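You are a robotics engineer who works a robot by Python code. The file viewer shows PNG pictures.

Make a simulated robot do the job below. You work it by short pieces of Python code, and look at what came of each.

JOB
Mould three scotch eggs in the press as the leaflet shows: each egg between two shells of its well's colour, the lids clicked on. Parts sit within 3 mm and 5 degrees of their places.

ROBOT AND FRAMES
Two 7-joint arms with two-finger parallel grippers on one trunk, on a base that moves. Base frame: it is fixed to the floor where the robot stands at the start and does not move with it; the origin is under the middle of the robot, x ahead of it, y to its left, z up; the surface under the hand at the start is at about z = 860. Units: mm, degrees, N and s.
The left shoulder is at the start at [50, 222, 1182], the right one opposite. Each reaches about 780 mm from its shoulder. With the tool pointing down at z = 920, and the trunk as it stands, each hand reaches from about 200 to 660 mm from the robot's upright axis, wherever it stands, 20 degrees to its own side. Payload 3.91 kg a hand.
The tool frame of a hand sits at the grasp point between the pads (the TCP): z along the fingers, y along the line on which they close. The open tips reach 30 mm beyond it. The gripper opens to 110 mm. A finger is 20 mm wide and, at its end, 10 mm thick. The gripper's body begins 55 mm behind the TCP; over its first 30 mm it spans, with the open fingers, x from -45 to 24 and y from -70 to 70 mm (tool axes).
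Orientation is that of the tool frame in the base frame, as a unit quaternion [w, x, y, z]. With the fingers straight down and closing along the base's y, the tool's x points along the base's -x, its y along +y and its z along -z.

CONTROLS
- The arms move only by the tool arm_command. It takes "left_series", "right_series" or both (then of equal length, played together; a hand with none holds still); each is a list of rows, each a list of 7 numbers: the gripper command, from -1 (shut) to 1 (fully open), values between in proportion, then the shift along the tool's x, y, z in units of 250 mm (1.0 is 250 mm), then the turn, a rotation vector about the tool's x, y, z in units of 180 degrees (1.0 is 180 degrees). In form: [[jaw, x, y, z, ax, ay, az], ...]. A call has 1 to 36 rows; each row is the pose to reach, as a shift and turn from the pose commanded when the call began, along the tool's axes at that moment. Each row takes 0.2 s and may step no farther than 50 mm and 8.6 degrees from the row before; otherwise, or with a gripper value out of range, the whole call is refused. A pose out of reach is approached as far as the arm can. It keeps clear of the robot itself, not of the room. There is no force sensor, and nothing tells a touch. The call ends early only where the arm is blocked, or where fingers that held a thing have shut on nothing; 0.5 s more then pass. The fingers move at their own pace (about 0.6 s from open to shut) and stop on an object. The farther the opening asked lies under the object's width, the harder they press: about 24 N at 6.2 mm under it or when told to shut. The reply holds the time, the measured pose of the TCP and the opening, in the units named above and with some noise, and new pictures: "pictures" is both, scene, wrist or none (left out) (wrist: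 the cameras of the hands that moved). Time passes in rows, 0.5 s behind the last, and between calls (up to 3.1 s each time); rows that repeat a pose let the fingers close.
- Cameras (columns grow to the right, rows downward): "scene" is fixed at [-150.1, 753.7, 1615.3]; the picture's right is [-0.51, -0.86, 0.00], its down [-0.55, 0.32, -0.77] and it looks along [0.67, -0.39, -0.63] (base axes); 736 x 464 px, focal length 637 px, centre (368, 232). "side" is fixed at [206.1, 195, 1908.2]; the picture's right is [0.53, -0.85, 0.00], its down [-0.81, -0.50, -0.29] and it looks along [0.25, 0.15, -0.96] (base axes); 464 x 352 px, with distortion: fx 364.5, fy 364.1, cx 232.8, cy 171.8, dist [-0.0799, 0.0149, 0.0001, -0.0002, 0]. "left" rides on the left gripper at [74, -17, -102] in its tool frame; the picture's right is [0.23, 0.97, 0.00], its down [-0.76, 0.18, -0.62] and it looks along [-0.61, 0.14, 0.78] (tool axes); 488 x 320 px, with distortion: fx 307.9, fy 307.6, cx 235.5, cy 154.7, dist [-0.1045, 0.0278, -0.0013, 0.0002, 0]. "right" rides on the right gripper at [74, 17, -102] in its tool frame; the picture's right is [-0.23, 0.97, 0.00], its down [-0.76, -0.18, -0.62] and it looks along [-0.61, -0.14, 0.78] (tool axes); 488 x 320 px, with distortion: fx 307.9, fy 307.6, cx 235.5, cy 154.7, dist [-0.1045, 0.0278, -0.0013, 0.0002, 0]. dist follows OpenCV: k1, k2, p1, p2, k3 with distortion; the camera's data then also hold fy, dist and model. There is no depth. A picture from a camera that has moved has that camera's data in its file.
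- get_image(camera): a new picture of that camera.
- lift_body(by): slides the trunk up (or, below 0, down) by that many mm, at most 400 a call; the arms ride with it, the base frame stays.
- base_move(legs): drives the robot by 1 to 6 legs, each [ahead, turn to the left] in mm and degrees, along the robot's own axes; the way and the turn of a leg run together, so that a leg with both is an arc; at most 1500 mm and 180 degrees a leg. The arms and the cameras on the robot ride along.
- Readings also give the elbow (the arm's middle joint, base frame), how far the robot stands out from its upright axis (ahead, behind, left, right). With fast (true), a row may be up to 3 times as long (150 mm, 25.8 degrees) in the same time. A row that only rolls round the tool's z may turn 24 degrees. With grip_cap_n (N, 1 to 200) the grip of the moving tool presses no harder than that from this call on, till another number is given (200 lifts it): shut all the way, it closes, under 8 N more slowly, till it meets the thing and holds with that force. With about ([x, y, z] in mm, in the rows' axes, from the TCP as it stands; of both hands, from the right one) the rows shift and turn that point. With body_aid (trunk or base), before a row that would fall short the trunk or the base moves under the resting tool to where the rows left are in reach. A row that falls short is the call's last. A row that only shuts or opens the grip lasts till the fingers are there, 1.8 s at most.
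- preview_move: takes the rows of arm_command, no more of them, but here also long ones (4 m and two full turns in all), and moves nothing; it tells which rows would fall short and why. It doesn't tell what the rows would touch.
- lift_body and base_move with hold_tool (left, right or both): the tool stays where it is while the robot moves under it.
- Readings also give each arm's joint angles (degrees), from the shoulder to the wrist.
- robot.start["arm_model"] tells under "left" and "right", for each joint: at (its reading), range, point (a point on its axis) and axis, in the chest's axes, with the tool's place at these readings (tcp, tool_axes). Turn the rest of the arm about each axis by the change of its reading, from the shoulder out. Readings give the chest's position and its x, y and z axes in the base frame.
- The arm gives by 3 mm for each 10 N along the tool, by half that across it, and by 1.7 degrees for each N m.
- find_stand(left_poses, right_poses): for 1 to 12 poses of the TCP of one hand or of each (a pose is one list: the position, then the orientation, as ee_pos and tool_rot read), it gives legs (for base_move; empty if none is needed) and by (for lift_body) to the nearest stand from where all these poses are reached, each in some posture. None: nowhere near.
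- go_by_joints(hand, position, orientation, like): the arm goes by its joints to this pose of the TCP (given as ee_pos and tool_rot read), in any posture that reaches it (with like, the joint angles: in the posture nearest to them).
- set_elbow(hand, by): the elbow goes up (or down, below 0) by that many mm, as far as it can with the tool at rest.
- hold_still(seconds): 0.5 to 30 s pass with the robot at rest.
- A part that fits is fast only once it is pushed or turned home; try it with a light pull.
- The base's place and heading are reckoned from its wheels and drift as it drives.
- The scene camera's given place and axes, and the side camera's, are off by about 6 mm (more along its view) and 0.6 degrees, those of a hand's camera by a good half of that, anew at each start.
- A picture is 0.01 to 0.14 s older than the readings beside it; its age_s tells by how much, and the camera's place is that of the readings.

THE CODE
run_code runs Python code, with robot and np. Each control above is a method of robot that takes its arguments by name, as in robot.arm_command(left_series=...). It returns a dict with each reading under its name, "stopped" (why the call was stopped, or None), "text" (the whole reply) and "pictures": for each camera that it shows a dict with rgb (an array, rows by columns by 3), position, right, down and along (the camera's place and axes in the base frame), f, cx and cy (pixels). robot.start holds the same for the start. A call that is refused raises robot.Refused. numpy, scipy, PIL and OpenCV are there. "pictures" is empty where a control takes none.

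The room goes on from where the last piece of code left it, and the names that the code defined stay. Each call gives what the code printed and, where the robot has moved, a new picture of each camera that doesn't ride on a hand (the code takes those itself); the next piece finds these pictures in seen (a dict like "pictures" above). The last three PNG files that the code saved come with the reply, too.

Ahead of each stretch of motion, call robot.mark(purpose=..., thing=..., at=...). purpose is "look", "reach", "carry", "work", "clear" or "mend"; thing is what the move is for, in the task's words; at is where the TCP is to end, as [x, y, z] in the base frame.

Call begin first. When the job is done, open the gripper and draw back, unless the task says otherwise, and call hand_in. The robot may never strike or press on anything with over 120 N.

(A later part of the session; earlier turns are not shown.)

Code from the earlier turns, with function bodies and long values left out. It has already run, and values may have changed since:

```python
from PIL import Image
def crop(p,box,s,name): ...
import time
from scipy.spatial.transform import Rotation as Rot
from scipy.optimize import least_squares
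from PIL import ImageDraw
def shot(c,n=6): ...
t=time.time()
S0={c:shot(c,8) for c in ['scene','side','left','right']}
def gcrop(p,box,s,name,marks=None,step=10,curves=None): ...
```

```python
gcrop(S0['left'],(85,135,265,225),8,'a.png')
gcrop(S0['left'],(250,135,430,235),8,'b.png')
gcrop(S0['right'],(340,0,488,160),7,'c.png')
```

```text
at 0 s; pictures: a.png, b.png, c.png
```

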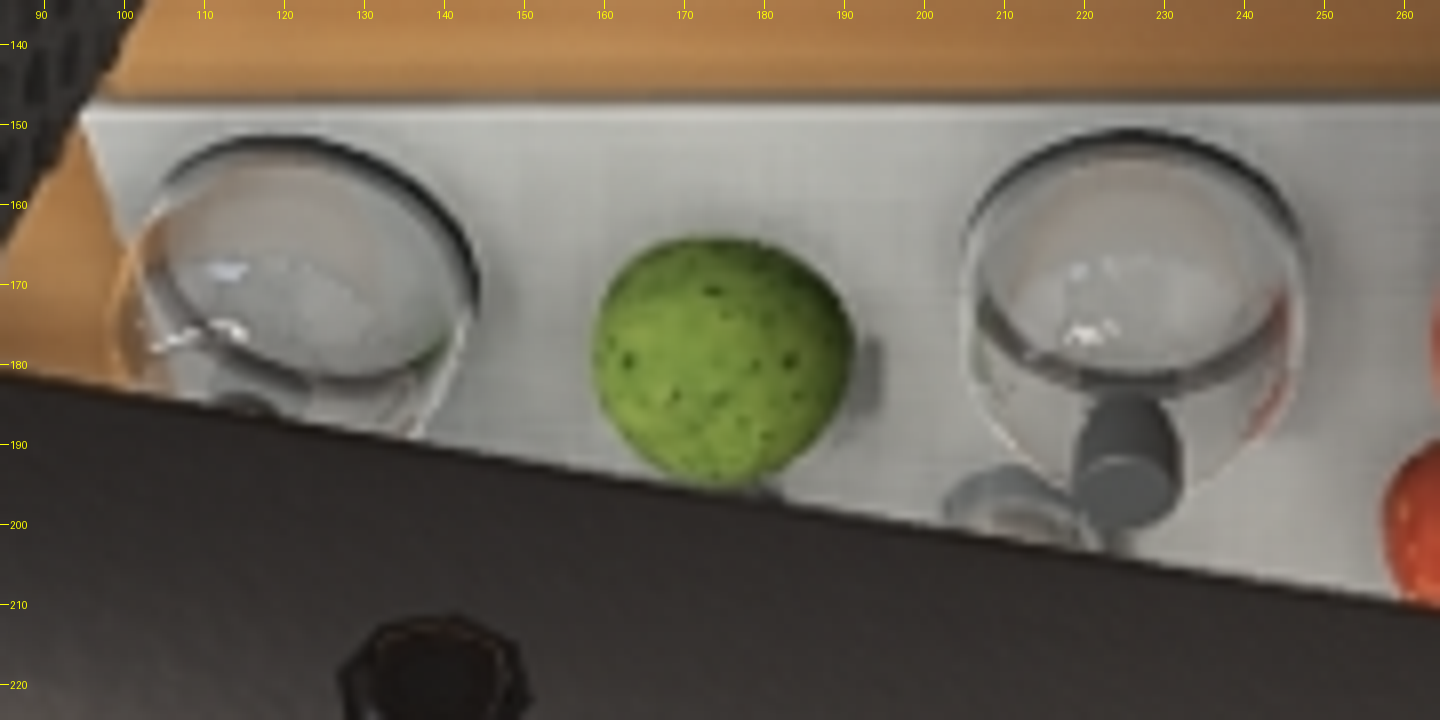

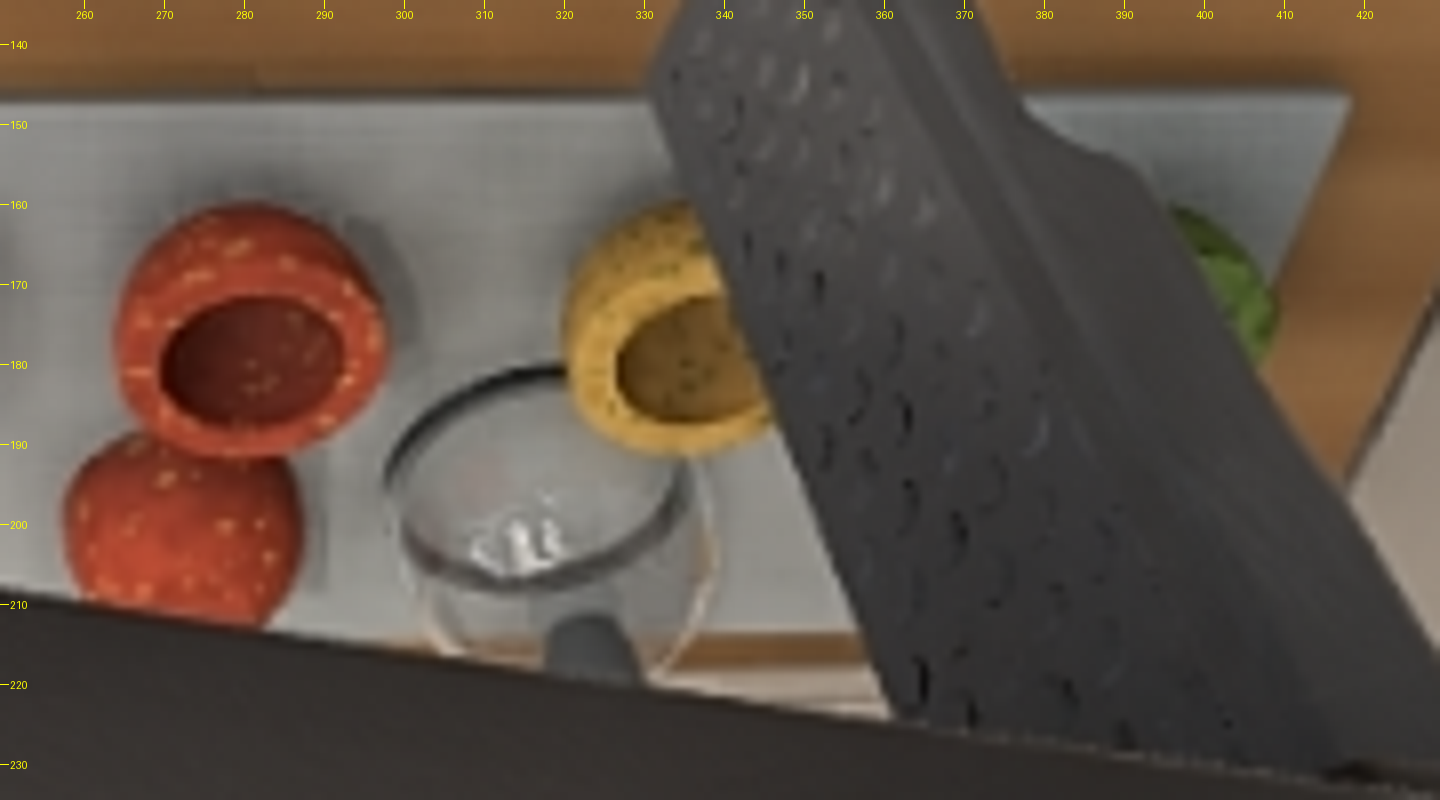

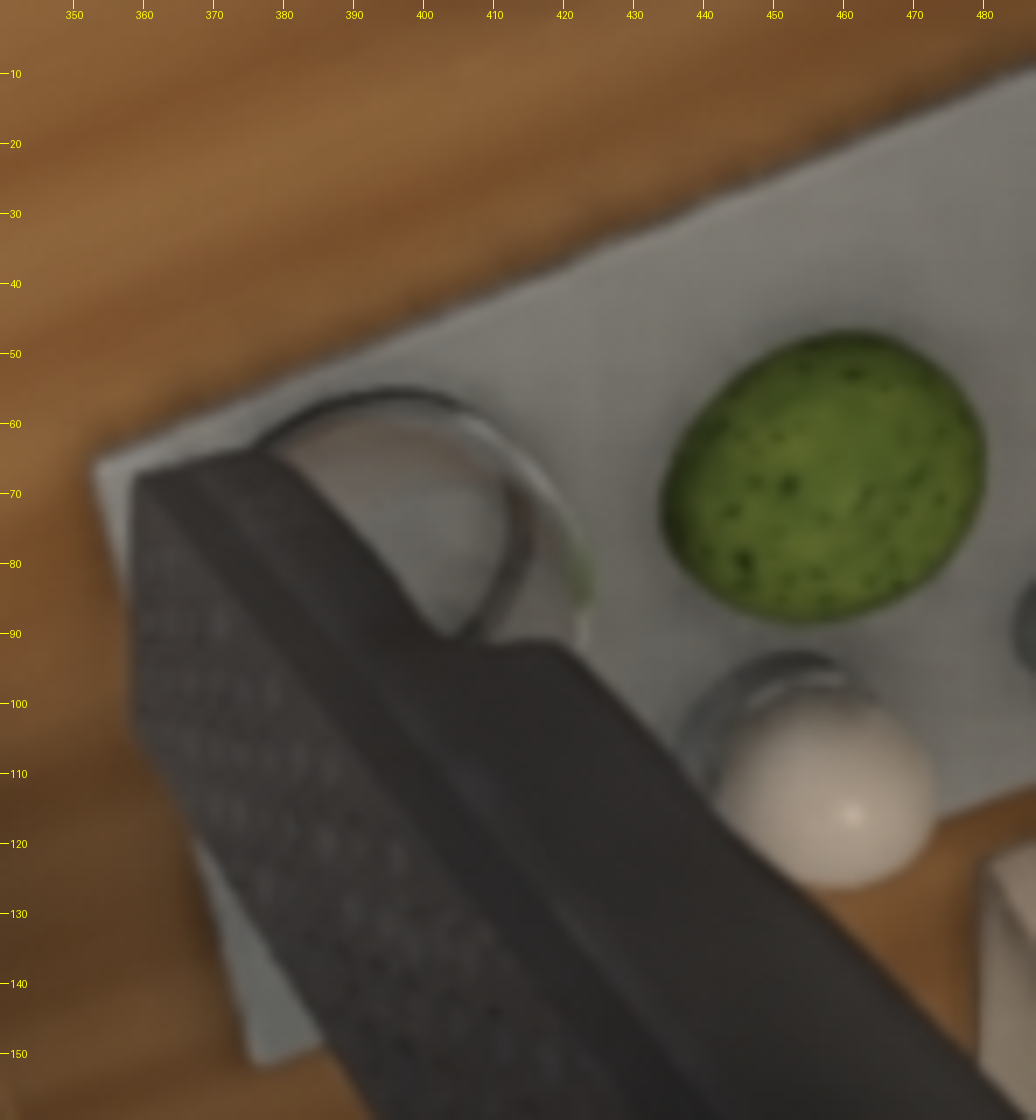

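```python
np.set_printoptions(precision=2,suppress=True,linewidth=160)
def camR(p):
    M=np.array([p['right'],p['down'],p['along']],float).T
    U,_,Vt=np.linalg.svd(M); return U@Vt
def mkcam(p,corr=None):
    R=camR(p); c=np.array(p['position'],float)
    if corr is not None:
        c=c+R@corr[:3]; R=R@Rot.from_rotvec(np.radians(corr[3:6])).as_matrix()
    return dict(R=R,c=c,fx=p['f'],fy=p.get('fy',p['f']),cx=p['cx'],cy=p['cy'],dist=np.array(p.get('dist',np.zeros(5)),float))
def proj(C,X):
    X=np.asarray(X,float); Y=(X-C['c'])@C['R']
    x=Y[...,0]/Y[...,2]; y=Y[...,1]/Y[...,2]; k1,k2,p1,p2,k3=C['dist']; r2=x*x+y*y
    g=1+k1*r2+k2*r2**2+k3*r2**3
    xd=x*g+2*p1*x*y+p2*(r2+2*x*x); yd=y*g+p1*(r2+2*y*y)+2*p2*x*y
    return np.stack([C['fx']*xd+C['cx'],C['fy']*yd+C['cy']],-1)
def ray(C,uv):
    uv=np.asarray(uv,float); xd=(uv[...,0]-C['cx'])/C['fx']; yd=(uv[...,1]-C['cy'])/C['fy']
    x,y=xd,yd; k1,k2,p1,p2,k3=C['dist']
    for i in range(15):
        r2=x*x+y*y; g=1+k1*r2+k2*r2**2+k3*r2**3
        x,y=(xd-2*p1*x*y-p2*(r2+2*x*x))/g,(yd-p1*(r2+2*y*y)-2*p2*x*y)/g
    d=np.stack([x,y,np.ones_like(x)],-1)@C['R'].T
    return d/np.linalg.norm(d,axis=-1,keepdims=True)
def onz(C,uv,z):
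    d=ray(C,uv); return C['c']+d*((z-C['c'][2])/d[...,2])[...,None]
def U(b,x,y): return (x/b[2]+b[0]-.5,y/b[2]+b[1]-.5)
s1=(335,260,7);s2=(125,255,7);s3=(305,180,8);l1=(100,35,6.5);l2=(85,135,8);l3=(250,135,8);d1=(170,170,10);d2=(120,80,7);r1=(340,0,7)
OBS={
'PYF':dict(scene=U(s1,414,961),left=U(l1,1414,156)),
'PYB':dict(scene=U(s1,85,680),left=U(l1,1343,552),side=U(d1,138,70)),
'PGF':dict(scene=U(s1,1273,277),left=U(l1,85,135),side=U(d1,912,700)),
'PGB':dict(scene=U(s1,945,68),left=U(l1,174,537),side=U(d1,1018,378)),
'bYF':dict(scene=U(s1,414,1045),left=U(l1,1388,108)),
'bGF':dict(scene=U(s1,1257,360),left=U(l1,128,91)),
'sY':dict(scene=U(s1,566,812),left=U(l1,1178,173)),
'sR':dict(scene=U(s1,857,580),left=U(l1,746,164),side=U(d1,463,523)),
'sG':dict(scene=U(s1,1121,369),left=U(l1,319,162),side=U(d1,756,626)),
'wY':dict(scene=U(s1,414,676),left=U(l1,1161,367)),
'wR':dict(scene=U(s1,707,455),left=U(l1,750,361)),
'wG':dict(scene=U(s1,972,255),left=U(l1,343,355)),
'TNL':dict(scene=U(s2,485,1205),side=U(d2,55,405),left=U(l3,1353,94)),
'TFL':dict(scene=U(s2,37,708),side=U(d2,203,77)),
'TNR':dict(scene=U(s3,1270,458),side=U(d2,1291,797),left=U(l2,76,103),right=U(r1,93,465)),
'TFR':dict(side=U(d2,1390,436),right=U(r1,254,1066)),
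'cR':dict(scene=U(s2,1305,321),side=U(d2,597,453),left=U(l3,253,361)),
'cY':dict(scene=U(s2,947,556),side=U(d2,383,384)),
'cG':dict(scene=U(s2,545,819),side=U(d2,173,320)),
'k1':dict(scene=U(s2,802,215),side=U(d2,470,221)),
'k2':dict(scene=U(s3,400,597),side=U(d2,808,486),left=U(l2,1127,494)),
'k3':dict(scene=U(s3,1016,205),side=U(d2,1247,625)),
'LBR':dict(scene=U(s3,120,421),side=U(d2,1025,279)),
'LBL':dict(scene=U((0,60,4),428,1201),side=U(d2,162,33)),
'LTR':dict(scene=U((0,60,4),1017,66),side=U((110,0,4.5),813,128)),
'e1':dict(scene=U(s3,240,507),side=U(d2,935,373)),
'e2':dict(scene=U(s3,488,356),side=U(d2,1101,424)),
'e3':dict(scene=U(s3,719,215),side=U(d2,1269,474),right=U(r1,828,790)),
'dG':dict(scene=U(s3,654,565),side=U(d2,1029,561),right=U(r1,824,477),left=U(l2,723,360)),
'dR':dict(scene=U(s2,1114,207),side=U(d2,677,321)),
'dY':dict(scene=U(s2,337,654),side=U(d2,262,176)),
}
names=list(OBS); cams=['scene','side','left','right']
def tri(obs,CC):
    A=np.zeros((3,3));b=np.zeros(3)
    for c,uv in obs.items():
        d=ray(CC[c],uv);M=np.eye(3)-np.outer(d,d);A+=M;b+=M@CC[c]['c']
    return np.linalg.solve(A,b)
C0={c:mkcam(S0[c]) for c in cams}
X0=np.array([tri(OBS[n],C0) for n in names])
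sig={'scene':[4,4,6,.4,.4,.4],'side':[4,4,6,.4,.4,.4],'left':[2,2,3,.22,.22,.22],'right':[2,2,3,.22,.22,.22]}
def res(v):
    CC={c:mkcam(S0[c],v[6*i:6*i+6]) for i,c in enumerate(cams)}
    X=dict(zip(names,v[24:].reshape(-1,3))); r=[]
    for i,c in enumerate(cams): r+=list(v[6*i:6*i+6]/np.array(sig[c]))
    for n in names:
        for c,uv in OBS[n].items(): r+=list((proj(CC[c],X[n])-uv)/(1.2 if n[0] in 'de' else .4))
    for grp in (['PYF','PYB','PGF','PGB','sY','sR','sG'],['TNL','TFL','TNR','TFR'],['cR','cY','cG'],['k1','k2','k3'],['wY','wR','wG'],['e1','e2','e3']):
        z=np.array([X[n][2] for n in grp]); r+=list((z-z.mean())/.3)
    return np.array(r)
sol=least_squares(res,np.r_[np.zeros(24),X0.ravel()])
print(sol.cost,len(sol.fun)-len(sol.x)); print(sol.x[:24].reshape(4,6))
CORR={c:sol.x[6*i:6*i+6].copy() for i,c in enumerate(cams)}
X=dict(zip(names,sol.x[24:].reshape(-1,3)))
sd=np.sqrt(np.diag(np.linalg.inv(sol.jac.T@sol.jac)))
for i,n in enumerate(names): print(n,X[n],X0[i],sd[24+3*i:27+3*i])
```

```text
184.63645183953693 80
[[ 7.13  0.89 11.15  0.06  0.24  0.27]
 [-0.2   0.38 -5.6  -0.1   0.32 -0.19]
 [ 3.65  1.26 -5.6  -0.12 -0.02 -0.11]
 [-0.92  0.18  7.08 -0.02 -0.13  0.14]]
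PYF [287.3  446.05 893.04] [295.91 448.52 876.87] [2.11 2.1  3.61]
PYB [380.24 466.45 892.97] [386.18 471.74 882.13] [2.39 2.24 3.62]
PGF [343.97 181.61 893.07] [343.49 187.25 896.44] [2.25 1.78 3.62]
PGB [437.53 201.99 893.06] [437.74 207.   893.69] [2.6  1.81 3.62]
bYF [286.67 445.81 866.87] [295.15 448.27 850.04] [2.17 2.12 3.82]
bGF [342.91 182.93 868.69] [351.82 179.28 855.3 ] [2.56 2.07 4.44]
sY [302.24 400.64 892.98] [311.73 401.7  875.97] [2.12 1.95 3.62]
sR [320.68 314.75 893.03] [322.59 318.28 889.62] [2.16 1.75 3.62]
sG [339.36 229.27 893.1 ] [339.31 234.03 895.  ] [2.22 1.72 3.62]
wY [343.6  409.86 896.76] [354.87 411.31 879.02] [2.27 2.   3.68]
wR [362.45 323.77 896.79] [374.26 322.49 879.6 ] [2.32 1.8  3.69]
wG [380.77 238.06 896.83] [392.52 234.57 881.09] [2.41 1.77 3.7 ]
TNL [398.   691.17 868.31] [404.72 701.74 855.07] [2.62 3.36 3.83]
TFL [564.84 732.46 868.15] [570.19 744.58 860.83] [3.49 3.75 3.84]
TNR [532.   139.58 868.16] [530.76 145.33 868.68] [2.94 1.95 3.83]
TFR [698.34 179.21 868.08] [700.63 187.57 861.91] [4.09 2.18 3.84]
cR [495.86 464.42 905.09] [502.01 469.88 895.96] [2.84 2.34 3.7 ]
cY [472.89 559.58 905.09] [475.9  569.09 901.58] [2.85 2.74 3.7 ]
cG [449.87 654.56 905.08] [453.32 664.94 899.81] [2.84 3.17 3.7 ]
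k1 [544.15 557.7  943.13] [546.93 567.06 940.16] [3.16 2.79 3.55]
k2 [517.8  373.76 943.08] [522.87 378.02 936.32] [2.89 2.03 3.54]
k3 [560.8  194.84 943.12] [560.9  203.61 945.3 ] [3.14 2.01 3.55]
LBR [677.08 357.89 869.36] [679.03 367.03 868.28] [4.09 2.38 4.5 ]
LBL [575.41 763.96 866.84] [579.89 776.21 859.98] [3.86 3.95 4.45]
LTR [ 820.31  395.39 1127.78] [ 824.03  404.29 1126.4 ] [4.58 2.59 3.27]
e1 [581.26 373.3  930.68] [607.2  372.85 897.24] [4.03 2.89 3.88]
e2 [598.99 302.69 930.68] [624.01 300.47 898.51] [4.12 2.89 3.88]
e3 [600.44 252.35 931.08] [604.96 247.8  940.24] [3.63 2.45 3.87]
dG [562.11 285.97 877.99] [560.92 291.81 878.33] [3.45 2.34 4.21]
dR [573.59 476.52 881.37] [576.04 485.45 878.63] [5.37 3.2  6.36]
dY [535.27 674.33 879.96] [538.94 685.1  874.39] [5.42 3.69 6.48]
at 0 s; pictures: none, as the robot has not moved
```

```python
eg=OBS['e3'].pop('right')
sol=least_squares(res,np.r_[np.zeros(24),X0.ravel()])
print(sol.cost,len(sol.fun)-len(sol.x)); print(sol.x[:24].reshape(4,6))
CORR={c:sol.x[6*i:6*i+6].copy() for i,c in enumerate(cams)}
CC={c:mkcam(S0[c],CORR[c]) for c in cams}
X=dict(zip(names,sol.x[24:].reshape(-1,3)))
sd=np.sqrt(np.diag(np.linalg.inv(sol.jac.T@sol.jac)))
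for i,n in enumerate(names): print(n,X[n],sd[24+3*i:27+3*i],[ (c,(proj(CC[c],X[n])-uv).round(1).tolist()) for c,uv in OBS[n].items()])
print(eg,proj(CC['right'],X['e2']),proj(CC['right'],X['e3']))
```

```text
15.72549436049726 78
[[ 3.4   1.68 10.81 -0.09  0.24  0.35]
 [ 3.45  0.13 -4.9  -0.    0.14 -0.1 ]
 [ 3.35  0.55 -1.14 -0.08  0.18  0.01]
 [-1.3   0.31  1.03 -0.05 -0.09 -0.04]]
PYF [289.89 448.94 886.19] [2.13 2.12 3.68] [('scene', [-0.0, 0.1]), ('left', [-0.1, 0.0])]
PYB [383.48 469.44 886.12] [2.42 2.26 3.68] [('scene', [-0.0, -0.1]), ('left', [-0.0, 0.1]), ('side', [-0.2, 0.2])]
PGF [346.57 182.77 886.17] [2.28 1.79 3.69] [('scene', [-0.0, 0.1]), ('left', [-0.0, -0.0]), ('side', [0.0, -0.0])]
PGB [440.64 203.29 886.16] [2.62 1.83 3.69] [('scene', [-0.3, -0.2]), ('left', [-0.0, -0.2]), ('side', [-0.0, 0.3])]
bYF [289.04 448.77 860.28] [2.19 2.14 3.88] [('scene', [-0.1, -0.0]), ('left', [-0.0, -0.1])]
bGF [345.61 184.08 861.28] [2.58 2.08 4.51] [('scene', [-0.2, -0.2]), ('left', [-0.1, -0.2])]
sY [304.88 403.17 886.11] [2.14 1.96 3.68] [('scene', [0.0, -0.2]), ('left', [0.1, -0.1])]
sR [323.34 316.65 886.13] [2.18 1.77 3.69] [('scene', [0.2, -0.1]), ('left', [0.1, -0.1]), ('side', [0.1, -0.4])]
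sG [342.02 230.67 886.2 ] [2.24 1.74 3.69] [('scene', [-0.1, 0.1]), ('left', [-0.1, -0.2]), ('side', [0.1, -0.3])]
wY [346.52 412.45 889.94] [2.29 2.02 3.75] [('scene', [0.2, 0.1]), ('left', [0.1, 0.2])]
wR [365.34 325.77 889.96] [2.35 1.82 3.75] [('scene', [0.1, 0.1]), ('left', [0.0, 0.1])]
wG [383.6  239.58 889.99] [2.43 1.79 3.76] [('scene', [0.1, 0.3]), ('left', [-0.1, 0.2])]
TNL [400.62 695.51 863.39] [2.65 3.4  3.88] [('scene', [-0.0, 0.2]), ('side', [-0.1, 0.1]), ('left', [-0.2, 0.2])]
TFL [568.21 736.95 863.26] [3.52 3.79 3.89] [('scene', [-0.0, -0.3]), ('side', [-0.5, 0.2])]
TNR [533.09 142.32 863.36] [2.96 1.97 3.88] [('scene', [0.0, 0.2]), ('side', [-0.1, 0.3]), ('left', [0.2, 0.4]), ('right', [-0.2, -0.0])]
TFR [702.33 182.94 863.32] [4.14 2.21 3.89] [('side', [0.2, 0.1]), ('right', [0.1, -0.0])]
cR [499.64 467.3  898.6 ] [2.87 2.37 3.76] [('scene', [0.0, -0.0]), ('side', [0.2, -0.1]), ('left', [0.2, -0.1])]
cY [476.79 563.   898.6 ] [2.88 2.77 3.77] [('scene', [-0.1, -0.0]), ('side', [0.0, 0.2])]
cG [453.87 658.62 898.6 ] [2.87 3.2  3.77] [('scene', [0.0, 0.0]), ('side', [0.0, -0.0])]
k1 [548.95 560.89 936.31] [3.2  2.82 3.62] [('scene', [0.1, 0.2]), ('side', [0.1, -0.3])]
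k2 [521.97 375.88 936.25] [2.93 2.06 3.61] [('scene', [0.0, -0.2]), ('side', [0.2, 0.0]), ('left', [0.3, -0.2])]
k3 [564.8  195.76 936.25] [3.18 2.02 3.62] [('scene', [0.1, -0.0]), ('side', [-0.1, -0.2])]
LBR [682.34 359.79 861.59] [4.14 2.41 4.58] [('scene', [-0.0, -0.0]), ('side', [0.0, 0.1])]
LBL [580.05 768.75 860.49] [3.9  4.   4.52] [('scene', [0.1, 0.1]), ('side', [-0.1, -0.2])]
LTR [ 827.2   396.72 1121.52] [4.64 2.62 3.34] [('scene', [-0.0, -0.0]), ('side', [0.0, 0.1])]
e1 [610.29 366.05 890.62] [4.63 3.01 4.9 ] [('scene', [0.0, 0.0]), ('side', [0.0, -0.1])]
e2 [627.81 293.09 890.62] [4.72 3.04 4.9 ] [('scene', [0.0, 0.0]), ('side', [-0.0, -0.1])]
e3 [645.69 220.1  890.62] [4.82 3.13 4.9 ] [('scene', [-0.0, -0.0]), ('side', [-0.0, 0.1])]
dG [561.36 289.75 876.32] [3.46 2.36 4.23] [('scene', [0.3, 0.1]), ('side', [-0.3, 0.1]), ('right', [0.1, 0.6]), ('left', [0.2, -0.5])]
dR [578.2  479.31 874.19] [5.42 3.23 6.44] [('scene', [0.1, 0.1]), ('side', [-0.1, -0.3])]
dY [539.66 678.53 873.46] [5.46 3.73 6.56] [('scene', [0.1, 0.1]), ('side', [-0.1, -0.3])]
(457.7857142857143, 112.35714285714286) [456.25 112.18] [407.52 130.43]
at 0 s; pictures: none, as the robot has not moved
```

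```python
def Rdown(yaw,tilt=0):
    return Rot.from_euler('z',yaw,degrees=True)*Rot.from_euler('y',180-tilt,degrees=True)
def q_of(R): x,y,z,w=R.as_quat(); return [float(w),float(x),float(y),float(z)]
def R_of(q): return Rot.from_quat([q[1],q[2],q[3],q[0]])
q=q_of(Rdown(13.5))
poses=[[540,678,897],[540,678,1000],[454,659,920],[646,220,915],[646,220,1020],[346,412,920],[384,240,920],[346,412,1050],[384,240,1050],[549,561,1050]]
print(robot.find_stand(left_poses=[p+q for p in poses]))
def bright(p,g=0.55):
    q=dict(p); q['rgb']=(255*(p['fl']/255)**g).astype(np.uint8); return q
gcrop(bright(S0['side']),(0,150,464,352),3.3,'a.png',step=20)
gcrop(bright(S0['scene']),(360,230,736,464),4,'b.png',step=20)
gcrop(bright(S0['left']),(0,0,488,120),3,'c.png',step=20)
print(onz(CC['left'],[[100,33],[230,30],[400,32],[486,35]],860.5))
```

```text
{'stopped': None, 'text': 'legs: [[0.0, 26.6], [167.7, 0.0], [0.0, -26.6]]\nby: -200.0', 'legs': [[0.0, 26.6], [167.7, 0.0], [0.0, -26.6]], 'by': -200.0, 'pictures': {}}
[[329.63 157.31 860.5 ]
 [288.1  329.62 860.5 ]
 [233.05 556.18 860.5 ]
 [202.72 681.46 860.5 ]]
at 0 s; pictures: scene, side, a.png, b.png, c.png
```

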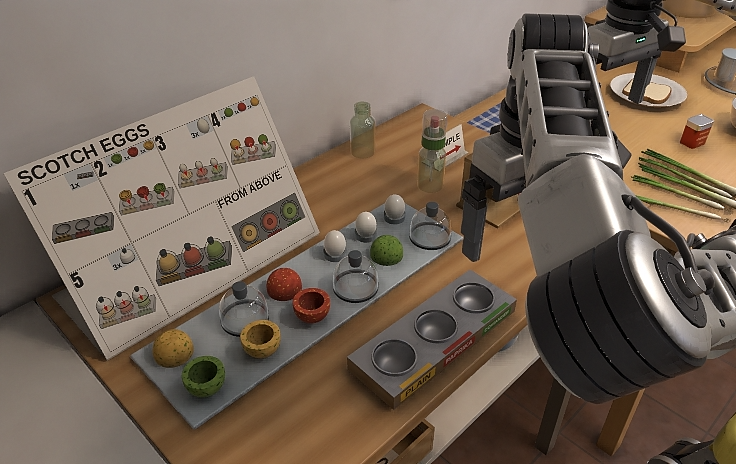

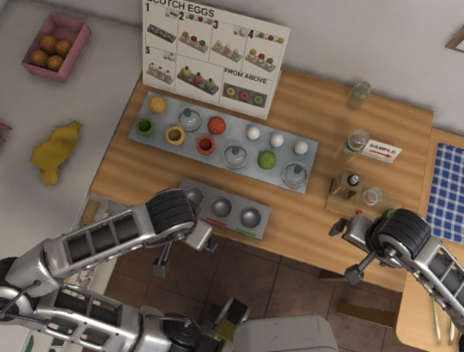

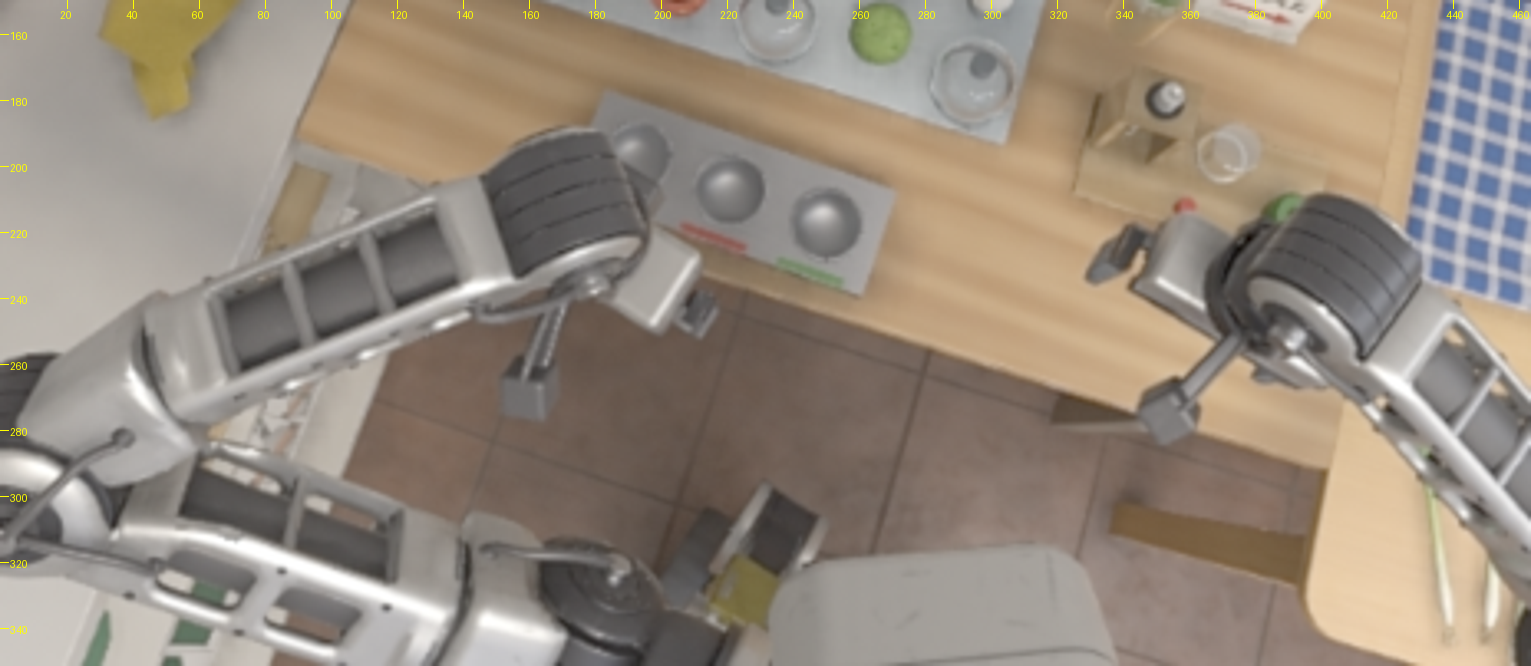

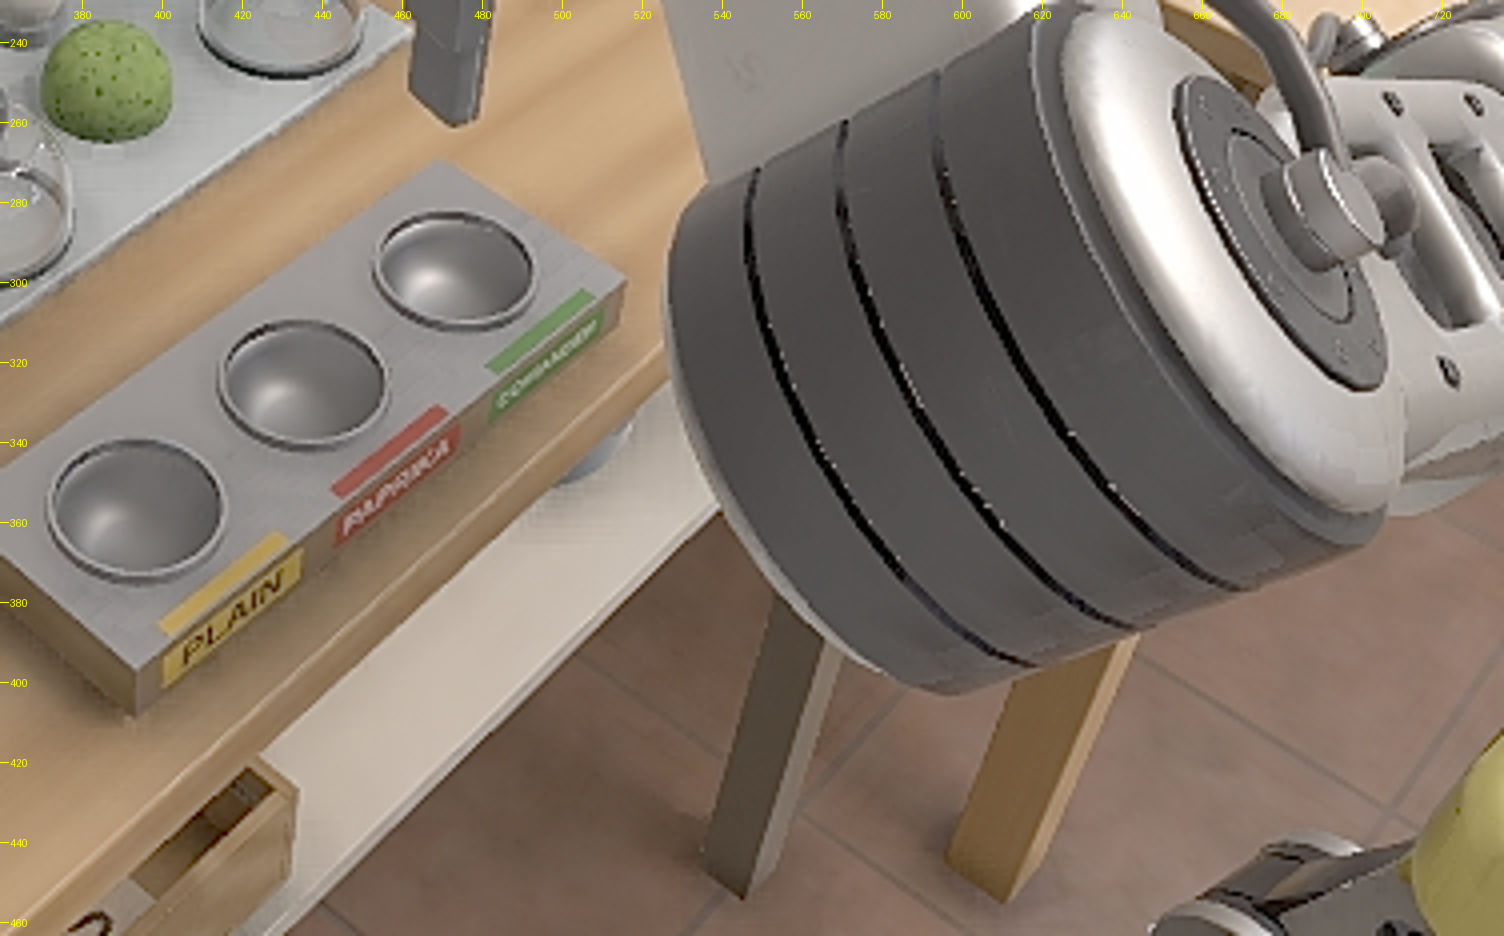

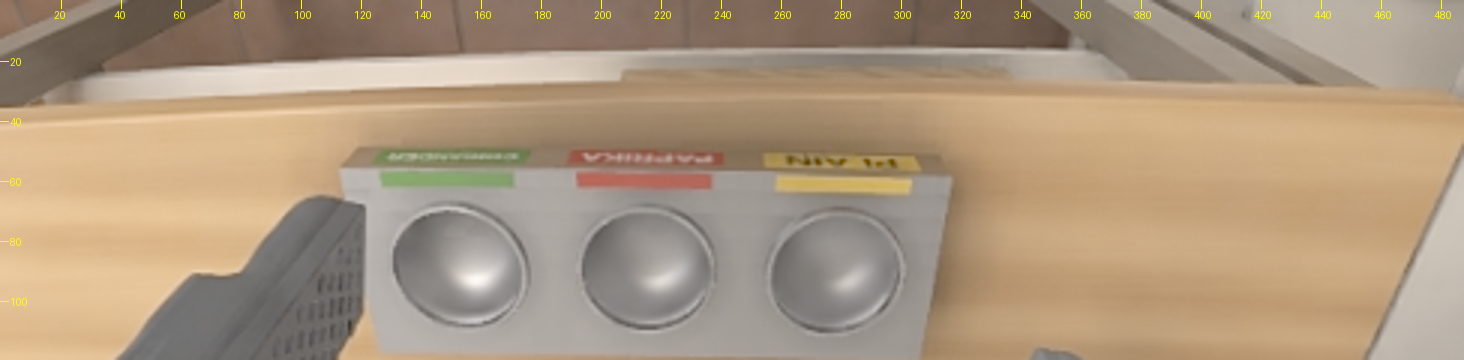

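```python
n_t=np.array([0.9725,0.233,0]); u_t=np.array([-0.233,0.9725,0])
a=(0,150,3.3); b=(360,230,4); c_=(0,0,3)
for z in (50,100,150,250):
    print('wheel',z,onz(CC['side'],[U(a,765,483),U(a,825,522),U(a,710,507)],z), onz(CC['scene'],[U(b,1270,850),U(b,1340,835),U(b,1150,925)],z))
print('legs',onz(CC['scene'],[U(b,745,897),U(b,1005,903)],0),onz(CC['side'],[U(a,1053,425),U(a,1112,535)],0))
for z in (200,300,400,500,550,600,650,700):
    print('shelf',z,onz(CC['scene'],[U(b,720,505),U(b,270,930)],z)@n_t, onz(CC['left'],[U(c_,400,57),U(c_,900,48)],z)@n_t)
for z in (1250,1300,1400): print('chest',z,onz(CC['side'],[U(a,810,560),U(a,1060,548),U(a,770,620)],z))
print('tables',onz(CC['side'],[U(a,1325,468),U(a,1310,620),U(a,1400,665),U(a,295,140),U(a,75,660)],860))
AM=robot.start['arm_model']['left']
def fk(qd,AM=AM):
    R=np.eye(3);t=np.zeros(3);pts=[]
    for i in range(7):
        p=np.array(AM['point'][i]);ax=np.array(AM['axis'][i]);ax=ax/np.linalg.norm(ax)
        pts.append(R@p+t)
        Ri=Rot.from_rotvec(ax*np.radians(qd[i]-AM['at'][i])).as_matrix()
        t=R@(p-Ri@p)+t;R=R@Ri
    return R@np.array(AM['tcp'])+t,R@np.array(AM['tool_axes']).T,np.array(pts)
for e in (2,10,20,30,40,50,60,90,120,144):
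    qq=list(AM['at']);qq[3]=e;pts=fk(qq)[2];print(e,np.linalg.norm(pts[5]-pts[1]))
```

```text
wheel 50 [[148.76 157.4   50.  ]
 [148.21  53.25  50.  ]
 [ 77.   208.11  50.  ]] [[ 270.45 -484.68   50.  ]
 [ 253.46 -535.79   50.  ]
 [ 273.94 -368.74   50.  ]]
wheel 100 [[150.31 158.31 100.  ]
 [149.77  56.95 100.  ]
 [ 80.48 207.66 100.  ]] [[ 257.09 -445.13  100.  ]
 [ 240.65 -494.6   100.  ]
 [ 260.47 -332.91  100.  ]]
wheel 150 [[151.86 159.22 150.  ]
 [151.34  60.66 150.  ]
 [ 83.96 207.21 150.  ]] [[ 243.74 -405.58  150.  ]
 [ 227.84 -453.41  150.  ]
 [ 247.   -297.08  150.  ]]
wheel 250 [[154.97 161.03 250.  ]
 [154.48  68.06 250.  ]
 [ 90.91 206.3  250.  ]] [[ 217.02 -326.48  250.  ]
 [ 202.22 -371.02  250.  ]
 [ 220.07 -225.43  250.  ]]
legs [[ 446.89 -179.48    0.  ]
 [ 350.65 -331.5     0.  ]] [[ 452.61 -176.95    0.  ]
 [ 356.56 -332.06    0.  ]]
shelf 200 [532.9  535.98] [504.83 500.19]
shelf 300 [497.35 500.2 ] [479.81 475.6 ]
shelf 400 [461.79 464.42] [454.8  451.02]
shelf 500 [426.23 428.65] [429.79 426.44]
shelf 550 [408.45 410.76] [417.28 414.15]
shelf 600 [390.67 392.87] [404.78 401.85]
shelf 650 [372.89 374.98] [392.27 389.56]
shelf 700 [355.11 357.1 ] [379.76 377.27]
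chest 1250 [[ 165.54  138.95 1250.  ]
 [ 238.67   30.42 1250.  ]
 [ 129.6   141.06 1250.  ]]
chest 1300 [[ 168.64  142.9  1300.  ]
 [ 236.25   42.55 1300.  ]
 [ 135.41  144.85 1300.  ]]
chest 1400 [[ 174.83  150.79 1400.  ]
 [ 231.41   66.82 1400.  ]
 [ 147.03  152.42 1400.  ]]
tables [[ 431.49 -229.94  860.  ]
 [ 314.47 -271.97  860.  ]
 [ 321.18 -353.9   860.  ]
 [ 198.28  691.06  860.  ]
 [-254.27  577.67  860.  ]]
2 586.290965330694
10 586.9357422244816
20 583.7225849621666
30 576.0681589766348
40 564.0307683150137
50 547.7021077765394
60 527.2065729678383
90 442.4319602669277
120 327.5331280368973
144 219.15820548281167
at 0 s; pictures: none, as the robot has not moved
```

```python
CMD={'p':np.array([242.5,322.6,1179.2]),'R':R_of([0,0,1,0]),'jaw':110.0}
def jawv(mm): return float(np.clip(mm/55.0-1,-1,1))
def row(p,R,mm):
    d=CMD['R'].inv().apply(np.array(p,float)-CMD['p'])/250
    a=np.degrees((CMD['R'].inv()*R).as_rotvec())/180
    return [jawv(mm)]+[float(x) for x in d]+[float(x) for x in a]
T=[('cY',477,563,1000),('cY',477,563,920),('wY',346,412,1000),('wY',346,412,920),('cG',454,659,980),('cG',454,659,920),('wG',384,240,1030),('wG',384,240,920),('e3',646,220,1000),('e3',646,220,910),('wR',365,326,1040),('wR',365,326,920),('dY',540,678,1000),('dY',540,678,895),('wY',346,412,1040),('wY',346,412,960)]
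for (bx,by,h) in [(60,116,0),(40,123,-5),(22,128,-10),(99,111,10)]:
    Rb=Rot.from_euler('z',-h,degrees=True)
    rows=[row(Rb.apply([x-bx,y-by,z]),Rdown(13.5-h),80) for n,x,y,z in T]
    try:
        r=robot.preview_move(left_series=rows); print((bx,by,h),r['text'])
    except Exception as e: print(e)
```

```text
(60, 116, 0) left hand would fall short: row 8, 9, 10, 11, 13, 14, 15 (row 8: joint 1, 2 at its end (1 is at the shoulder); short by 17.0 mm and 0.0 degrees; another posture of the arm reaches the last pose; with body_aid the robot looks for a place from which the rows are in reach)
(40, 123, -5) left hand would fall short: row 9, 10, 11, 13, 14 (row 9: joint 1, 2 at its end (1 is at the shoulder); short by 195.0 mm and 0.0 degrees; another posture of the arm reaches the last pose; with body_aid the robot looks for a place from which the rows are in reach)
(22, 128, -10) left hand would fall short: row 13, 14 (row 13: joint 7 at its end (1 is at the shoulder); short by 28.0 mm and 0.0 degrees; another posture of the arm reaches the last pose; with body_aid the robot looks for a place from which the rows are in reach)
(99, 111, 10) left hand would fall short: row 7, 8, 9, 10, 11, 13, 14, 15 (row 7: joint 1, 2 at its end (1 is at the shoulder); short by 12.0 mm and 0.0 degrees; another posture of the arm reaches the last pose; with body_aid the robot looks for a place from which the rows are in reach)
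at 0 s; pictures: scene, side
```

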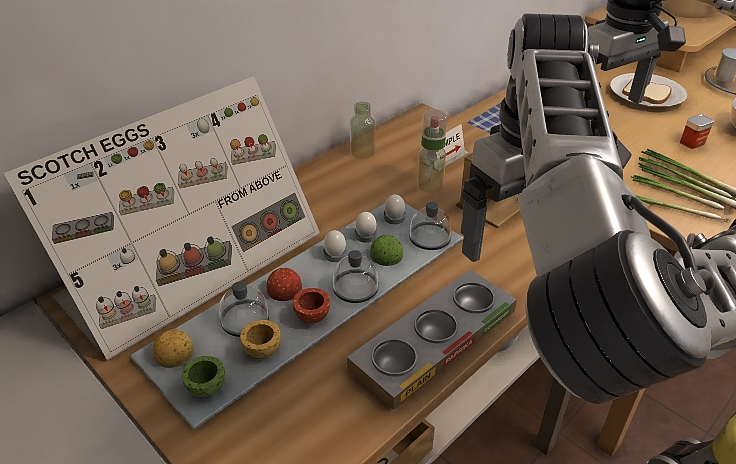

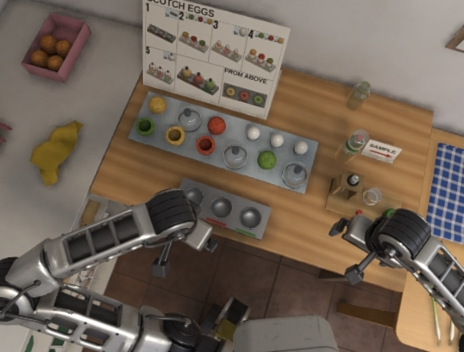

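```python
PL={'cY':(477,563,920,20),'cR':(500,467,920,13.5),'cG':(454,659,920,40),'e1':(610,366,912,25),'e2':(628,293,912,25),'e3':(646,220,912,25),'dY':(540,678,896,50),'dR':(578,479,896,45),'dG':(561,290,896,25),'k1':(549,561,950,40),'k2':(522,376,950,25),'k3':(565,196,950,25)}
WL={'Y':(346.5,412.5),'R':(365.3,325.8),'G':(383.6,239.6)}
def seq(pairs,wy=13.5):
    T=[]
    for a,w in pairs:
        x,y,z,yaw=PL[a]; hz=1045 if a[0]=='k' else 990; pz={'c':921,'e':918,'d':932,'k':973}[a[0]]
        T+=[(x,y,hz,yaw),(x,y,z,yaw),(x,y,hz,yaw),(*WL[w],hz,wy),(*WL[w],pz,wy),(*WL[w],hz,wy)]
    return T
SEQS=[[('cY','Y'),('cR','R'),('cG','G'),('e3','G'),('e2','R')],[('e1','Y'),('dY','Y'),('dR','R'),('dG','G'),('k3','G')],[('k3','G'),('k2','R'),('k1','Y')]]
for (bx,by,h,dz) in [(22,128,-10,0),(30,120,-10,0),(40,123,-5,0),(40,123,-5,-60),(10,130,-15,0),(22,128,-10,-60),(22,128,-10,40),(15,110,-15,0)]:
    Rb=Rot.from_euler('z',-h,degrees=True)
    for s in SEQS:
        rows=[row(Rb.apply([x-bx,y-by,z-dz]),Rdown(yaw-h),80) for x,y,z,yaw in seq(s,20)]
        try:
            r=robot.preview_move(left_series=rows); print((bx,by,h,dz),r['text'][:170])
        except Exception as e: print(e)
```

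```text
row 29 goes too far
row 29 goes too far
(22, 128, -10, 0) left hand would fall short: row 1, 2, 3 (row 1: joint 1, 2 at its end (1 is at the shoulder); short by 28.0 mm and 3.0 degrees; another posture of the arm reaches the las
row 29 goes too far
row 29 goes too far
(30, 120, -10, 0) left hand would fall short: row 1, 2, 3 (row 1: joint 1, 2 at its end (1 is at the shoulder); short by 17.0 mm and 2.0 degrees; another posture of the arm reaches the las
row 29 goes too far
row 29 goes too far
(40, 123, -5, 0) left hand would fall short: row 1, 2, 3, 4 (row 1: joint 1, 2 at its end (1 is at the shoulder); short by 56.0 mm and 5.0 degrees; another posture of the arm reaches the 
row 30 goes too far
row 30 goes too far
(40, 123, -5, -60) left hand would fall short: row 1, 2, 3, 4 (row 1: joint 1, 2 at its end (1 is at the shoulder); short by 54.0 mm and 4.0 degrees; another posture of the arm reaches the 
row 29 goes too far
row 29 goes too far
(10, 130, -15, 0) left hand would fall short: row 2, 3 (row 2: joint 1, 2 at its end (1 is at the shoulder); short by 60.0 mm and 0.0 degrees; another posture of the arm reaches the last p
row 30 goes too far
row 30 goes too far
(22, 128, -10, -60) left hand would fall short: row 1, 2, 3 (row 1: joint 1, 2 at its end (1 is at the shoulder); short by 25.0 mm and 3.0 degrees; another posture of the arm reaches the las
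row 29 goes too far
row 29 goes too far
(22, 128, -10, 40) left hand would fall short: row 1, 2, 3 (row 1: joint 1, 2 at its end (1 is at the shoulder); short by 36.0 mm and 3.0 degrees; another posture of the arm reaches the las
row 29 goes too far
row 29 goes too far
(15, 110, -15, 0) left hand would fall short: row 2 (row 2: joint 1, 2 at its end (1 is at the shoulder); short by 10.0 mm and 0.0 degrees; another posture of the arm reaches the last pose
at 0 s; pictures: scene, side
```

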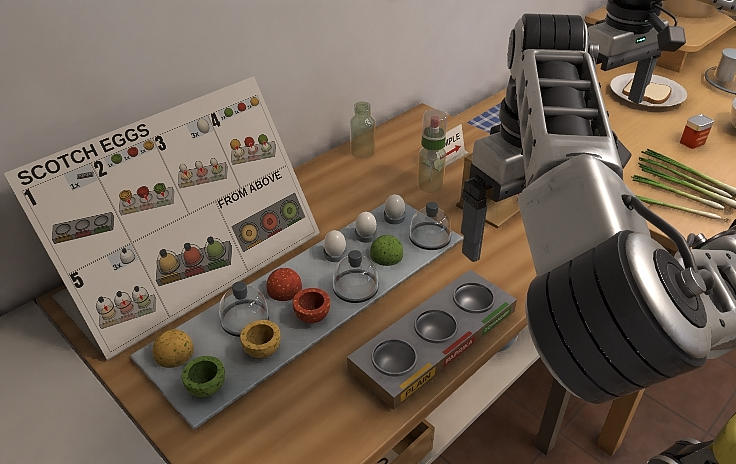

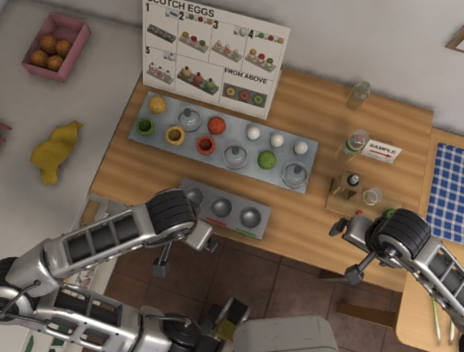

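```python
LO,HI=np.array(AM['range']).T
_P=np.array(AM['point']);_A=np.array(AM['axis']);_A/=np.linalg.norm(_A,axis=1)[:,None]
_K=[np.array([[0,-a[2],a[1]],[a[2],0,-a[0]],[-a[1],a[0],0]]) for a in _A]
def fk(qd):
    R=np.eye(3);t=np.zeros(3);pts=[];axs=[]
    for i in range(7):
        p=_P[i];pts.append(R@p+t);axs.append(R@_A[i]);th=np.radians(qd[i]-AM['at'][i])
        Ri=np.eye(3)+np.sin(th)*_K[i]+(1-np.cos(th))*_K[i]@_K[i]
        t=R@(p-Ri@p)+t;R=R@Ri
    return R@np.array(AM['tcp'])+t,R@np.array(AM['tool_axes']).T,np.array(pts),np.array(axs)
def swiv(pts):
    s,e,w=pts[1],pts[3],pts[5];d=(w-s)/np.linalg.norm(w-s);o=np.cross([0,0,1],d);o/=np.linalg.norm(o);up=np.cross(d,o)
    return np.degrees(np.arctan2((e-s)@up,(e-s)@o))
def ik(p,R,sw,q0):
    Rm=R.as_matrix()
    def f(q):
        a,b,pts,_=fk(q);return np.r_[a-p,100*(b-Rm).ravel(),swiv(pts)-sw]
    s=least_squares(f,q0,method='lm',max_nfev=300);return s.x,s.cost
def report(bx,by,h,dz,sws=(-30,0,30)):
    Rb=Rot.from_euler('z',-h,degrees=True);print('stand',bx,by,h,dz)
    L=[(k,)+PL[k] for k in ['cY','cG','dY','e3','k3']]+[('wY',*WL['Y'],920,20),('wYh',*WL['Y'],1045,20),('wG',*WL['G'],920,20),('wGh',*WL['G'],1045,20)]
    for n,x,y,z,yaw in L:
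        p=Rb.apply([x-bx,y-by,z-dz-1181]);out=''
        for sw in sws:
            q,c=ik(p,Rdown(yaw-h),sw,np.array([80,50,-80,80,-80,90,-120.]))
            out+=' %s m%4.0f|'%(' '.join('%4.0f'%v for v in q),min((q-LO).min(),(HI-q).min()) if c<1 else -999)
        print('%4s'%n,out)
report(60,116,0,0);report(22,128,-10,0);report(99,111,10,0)
```

```text
stand 60 116 0 0
  cY    26   59  -14   92 -118  104 -151 m  11|   63   75  -70   92  -97   84 -144 m  28|  126   66 -152   92  -76   62 -146 m  -5|
  cG    20   63   -3   80 -119  102 -148 m  13|   49   80  -55   80  -96   84 -142 m  30|  131   73 -159   80  -72   64 -144 m -12|
  dY    55   53  -36   45 -121   92 -149 m  23|   72   60  -78   45  -94   81 -145 m  27|   93   57 -124   45  -66   70 -147 m  23|
  e3    71    8  -62   46 -121   94 -122 m  21|   82   10  -92   46  -93   83 -119 m  32|   93    7 -121   46  -65   71 -121 m  26|
  k3    67   17  -62   79 -117  105 -102 m  10|   86   21  -92   79  -93   86  -97 m  29|  105   16 -121   79  -69   67 -100 m  26|
  wY     2   57   -6  136 -117  111 -117 m   4|   42   81  -57  136 -105   85 -107 m   8|  142   65 -167  136  -96   57 -101 m -20|
 wYh    32   65  -10  137  -88  122 -103 m  -7|  -50   98   61  137  -78   94 -107 m   7|  175   58 -175  137  -67   67 -115 m -28|
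  wG    48   37  -60  126 -117  110  -84 m   5|   81   42  -96  127 -102   84  -75 m  17|  112   32 -129  127  -91   57  -71 m  17|
 wGh    66   32  -52  127  -93  122  -73 m  -7|   97   42  -85  127  -80   94  -74 m  17|  130   36 -121  127  -66   68  -82 m  17|
stand 22 128 -10 0
  cY     9   62    5   92 -118  104 -151 m  11|   25   83  -32   92  -97   84 -144 m  28|  -34  106    7   92  -76   62 -146 m  26|
  cG    -0   65   19   79 -119  102 -148 m  13|  161   97 -166   80  -96   84 -142 m -19|  164   78 -193   80  -72   64 -144 m -46|
  dY    45   61  -24   45 -121   92 -149 m  23|   64   69  -69   45  -94   81 -145 m  27|   94   67 -125   45  -66   70 -147 m  22|
  e3    70   17  -59   46 -121   94 -122 m  21|   82   20  -90   46  -93   83 -119 m  32|   94   17 -122   46  -65   71 -121 m  25|
  k3    65   26  -57   79 -117  105 -103 m  10|   86   31  -91   79  -93   86  -98 m  29|  106   26 -124   79  -69   67 -101 m  23|
  wY   167  124 -168  136 -117  111 -117 m -21|  147   98 -162  136 -105   85 -107 m -15|  -16  110  -11  136  -96   57 -101 m   8|
 wYh   191  112 -167  137  -88  122 -103 m -21|   40   96  -29  137  -78   94 -107 m   7|   11  123  -13  137  -67   67 -115 m   7|
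  wG    42   44  -51  126 -117  110  -84 m   5|   79   52  -94  126 -102   84  -75 m  18|  115   41 -134  126  -91   57  -71 m  13|
 wGh    62   41  -46  127  -93  122  -73 m  -7|   98   52  -87  127  -80   94  -75 m  17|  136   44 -130  127  -66   68  -82 m  17|
stand 99 111 10 0
  cY    39   54  -30   92 -118  104 -151 m  11|   74   66  -82   92  -97   84 -144 m  28|  116   58 -141   92  -76   62 -146 m   6|
  cG    36   58  -22   80 -119  102 -148 m  13|   69   71  -75   80  -96   84 -142 m  30|  117   64 -144   80  -72   64 -144 m   3|
  dY    61   45  -44   45 -121   92 -149 m  23|   76   50  -83   45  -94   81 -145 m  27|   92   47 -123   45  -66   70 -147 m  24|
  e3    71   -2  -65   46 -121   94 -122 m  21|   82    0  -93   46  -93   83 -119 m  23|   93   -3 -121   46  -65   71 -121 m  20|
  k3    68    8  -66   78 -117  105 -103 m  10|   86   11  -92   78  -93   86  -98 m  29|  104    6 -119   78  -69   67 -101 m  28|
  wY    17   55  -24  136 -117  111 -117 m   4|   68   73  -83  136 -105   85 -107 m   8|  128   58 -152  136  -96   57 -101 m  -5|
 wYh    47   58  -27  137  -88  122 -103 m  -7|  107   73  -95  137  -78   94 -107 m   7|  160   56 -157  137  -67   67 -115 m -10|
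  wG    52   29  -68  126 -117  110  -84 m   5|   82   32  -98  126 -102   84  -75 m  18|  110   22 -125  126  -91   57  -71 m  18|
 wGh    68   23  -56  127  -93  122  -73 m  -7|   96   32  -84  127  -80   94  -75 m  17|  126   28 -114  127  -66   68  -82 m  17|
at 0 s; pictures: none, as the robot has not moved
```

```python
for (bx,by,h) in [(60,116,0),(80,112,5),(99,111,10),(70,112,2)]:
    Rb=Rot.from_euler('z',-h,degrees=True)
    L=[PL[k] for k in ['cG','dY','e3','k3']]+[(*WL[w],z,20) for w in 'YRG' for z in (918,1045)]
    ps=[[float(v) for v in Rb.apply([x-bx,y-by,z])]+q_of(Rdown(yaw-h)) for x,y,z,yaw in L]
    print((bx,by,h),robot.find_stand(left_poses=ps)['text'])
    print([robot.find_stand(left_poses=[p])['text'].replace('\n',' ') for p in ps])
```

```text
(60, 116, 0) legs: [[0.0, -90.0], [-75.0, 0.0], [0.0, 75.0]]
by: -200.0
['legs: [] by: 0.0', 'legs: [[0.0, 45.0], [106.1, 0.0], [0.0, -45.0]] by: 0.0', 'legs: [[0.0, -45.0], [106.1, 0.0], [0.0, 45.0]] by: 0.0', 'legs: [[0.0, -90.0], [75.0, 0.0], [0.0, 90.0]] by: 0.0', 'legs: [] by: 0.0', 'legs: [] by: 0.0', 'legs: [] by: 0.0', 'legs: [] by: 0.0', 'legs: [] by: 0.0', 'legs: [] by: 0.0']
(80, 112, 5) legs: [[0.0, -15.0]]
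by: -200.0
['legs: [] by: 0.0', 'legs: [[0.0, 45.0], [106.1, 0.0], [0.0, -45.0]] by: 0.0', 'legs: [[0.0, -45.0], [106.1, 0.0], [0.0, 45.0]] by: 0.0', 'legs: [[0.0, -90.0], [75.0, 0.0], [0.0, 90.0]] by: 0.0', 'legs: [] by: 0.0', 'legs: [] by: 0.0', 'legs: [] by: 0.0', 'legs: [] by: 0.0', 'legs: [] by: 0.0', 'legs: [] by: 0.0']
(99, 111, 10) legs: [[0.0, -15.0]]
by: -200.0
['legs: [] by: 0.0', 'legs: [[0.0, 45.0], [106.1, 0.0], [0.0, -45.0]] by: 0.0', 'legs: [[0.0, -45.0], [106.1, 0.0], [0.0, 45.0]] by: 0.0', 'legs: [[0.0, -90.0], [75.0, 0.0], [0.0, 90.0]] by: 0.0', 'legs: [] by: 0.0', 'legs: [] by: 0.0', 'legs: [] by: 0.0', 'legs: [] by: 0.0', 'legs: [] by: 0.0', 'legs: [] by: 0.0']
(70, 112, 2) legs: [[0.0, -15.0]]
by: -200.0
['legs: [] by: 0.0', 'legs: [[0.0, 45.0], [106.1, 0.0], [0.0, -45.0]] by: 0.0', 'legs: [[0.0, -45.0], [106.1, 0.0], [0.0, 45.0]] by: 0.0', 'legs: [] by: 0.0', 'legs: [] by: 0.0', 'legs: [] by: 0.0', 'legs: [] by: 0.0', 'legs: [] by: 0.0', 'legs: [] by: 0.0', 'legs: [] by: 0.0']
at 0 s; pictures: scene, side
```

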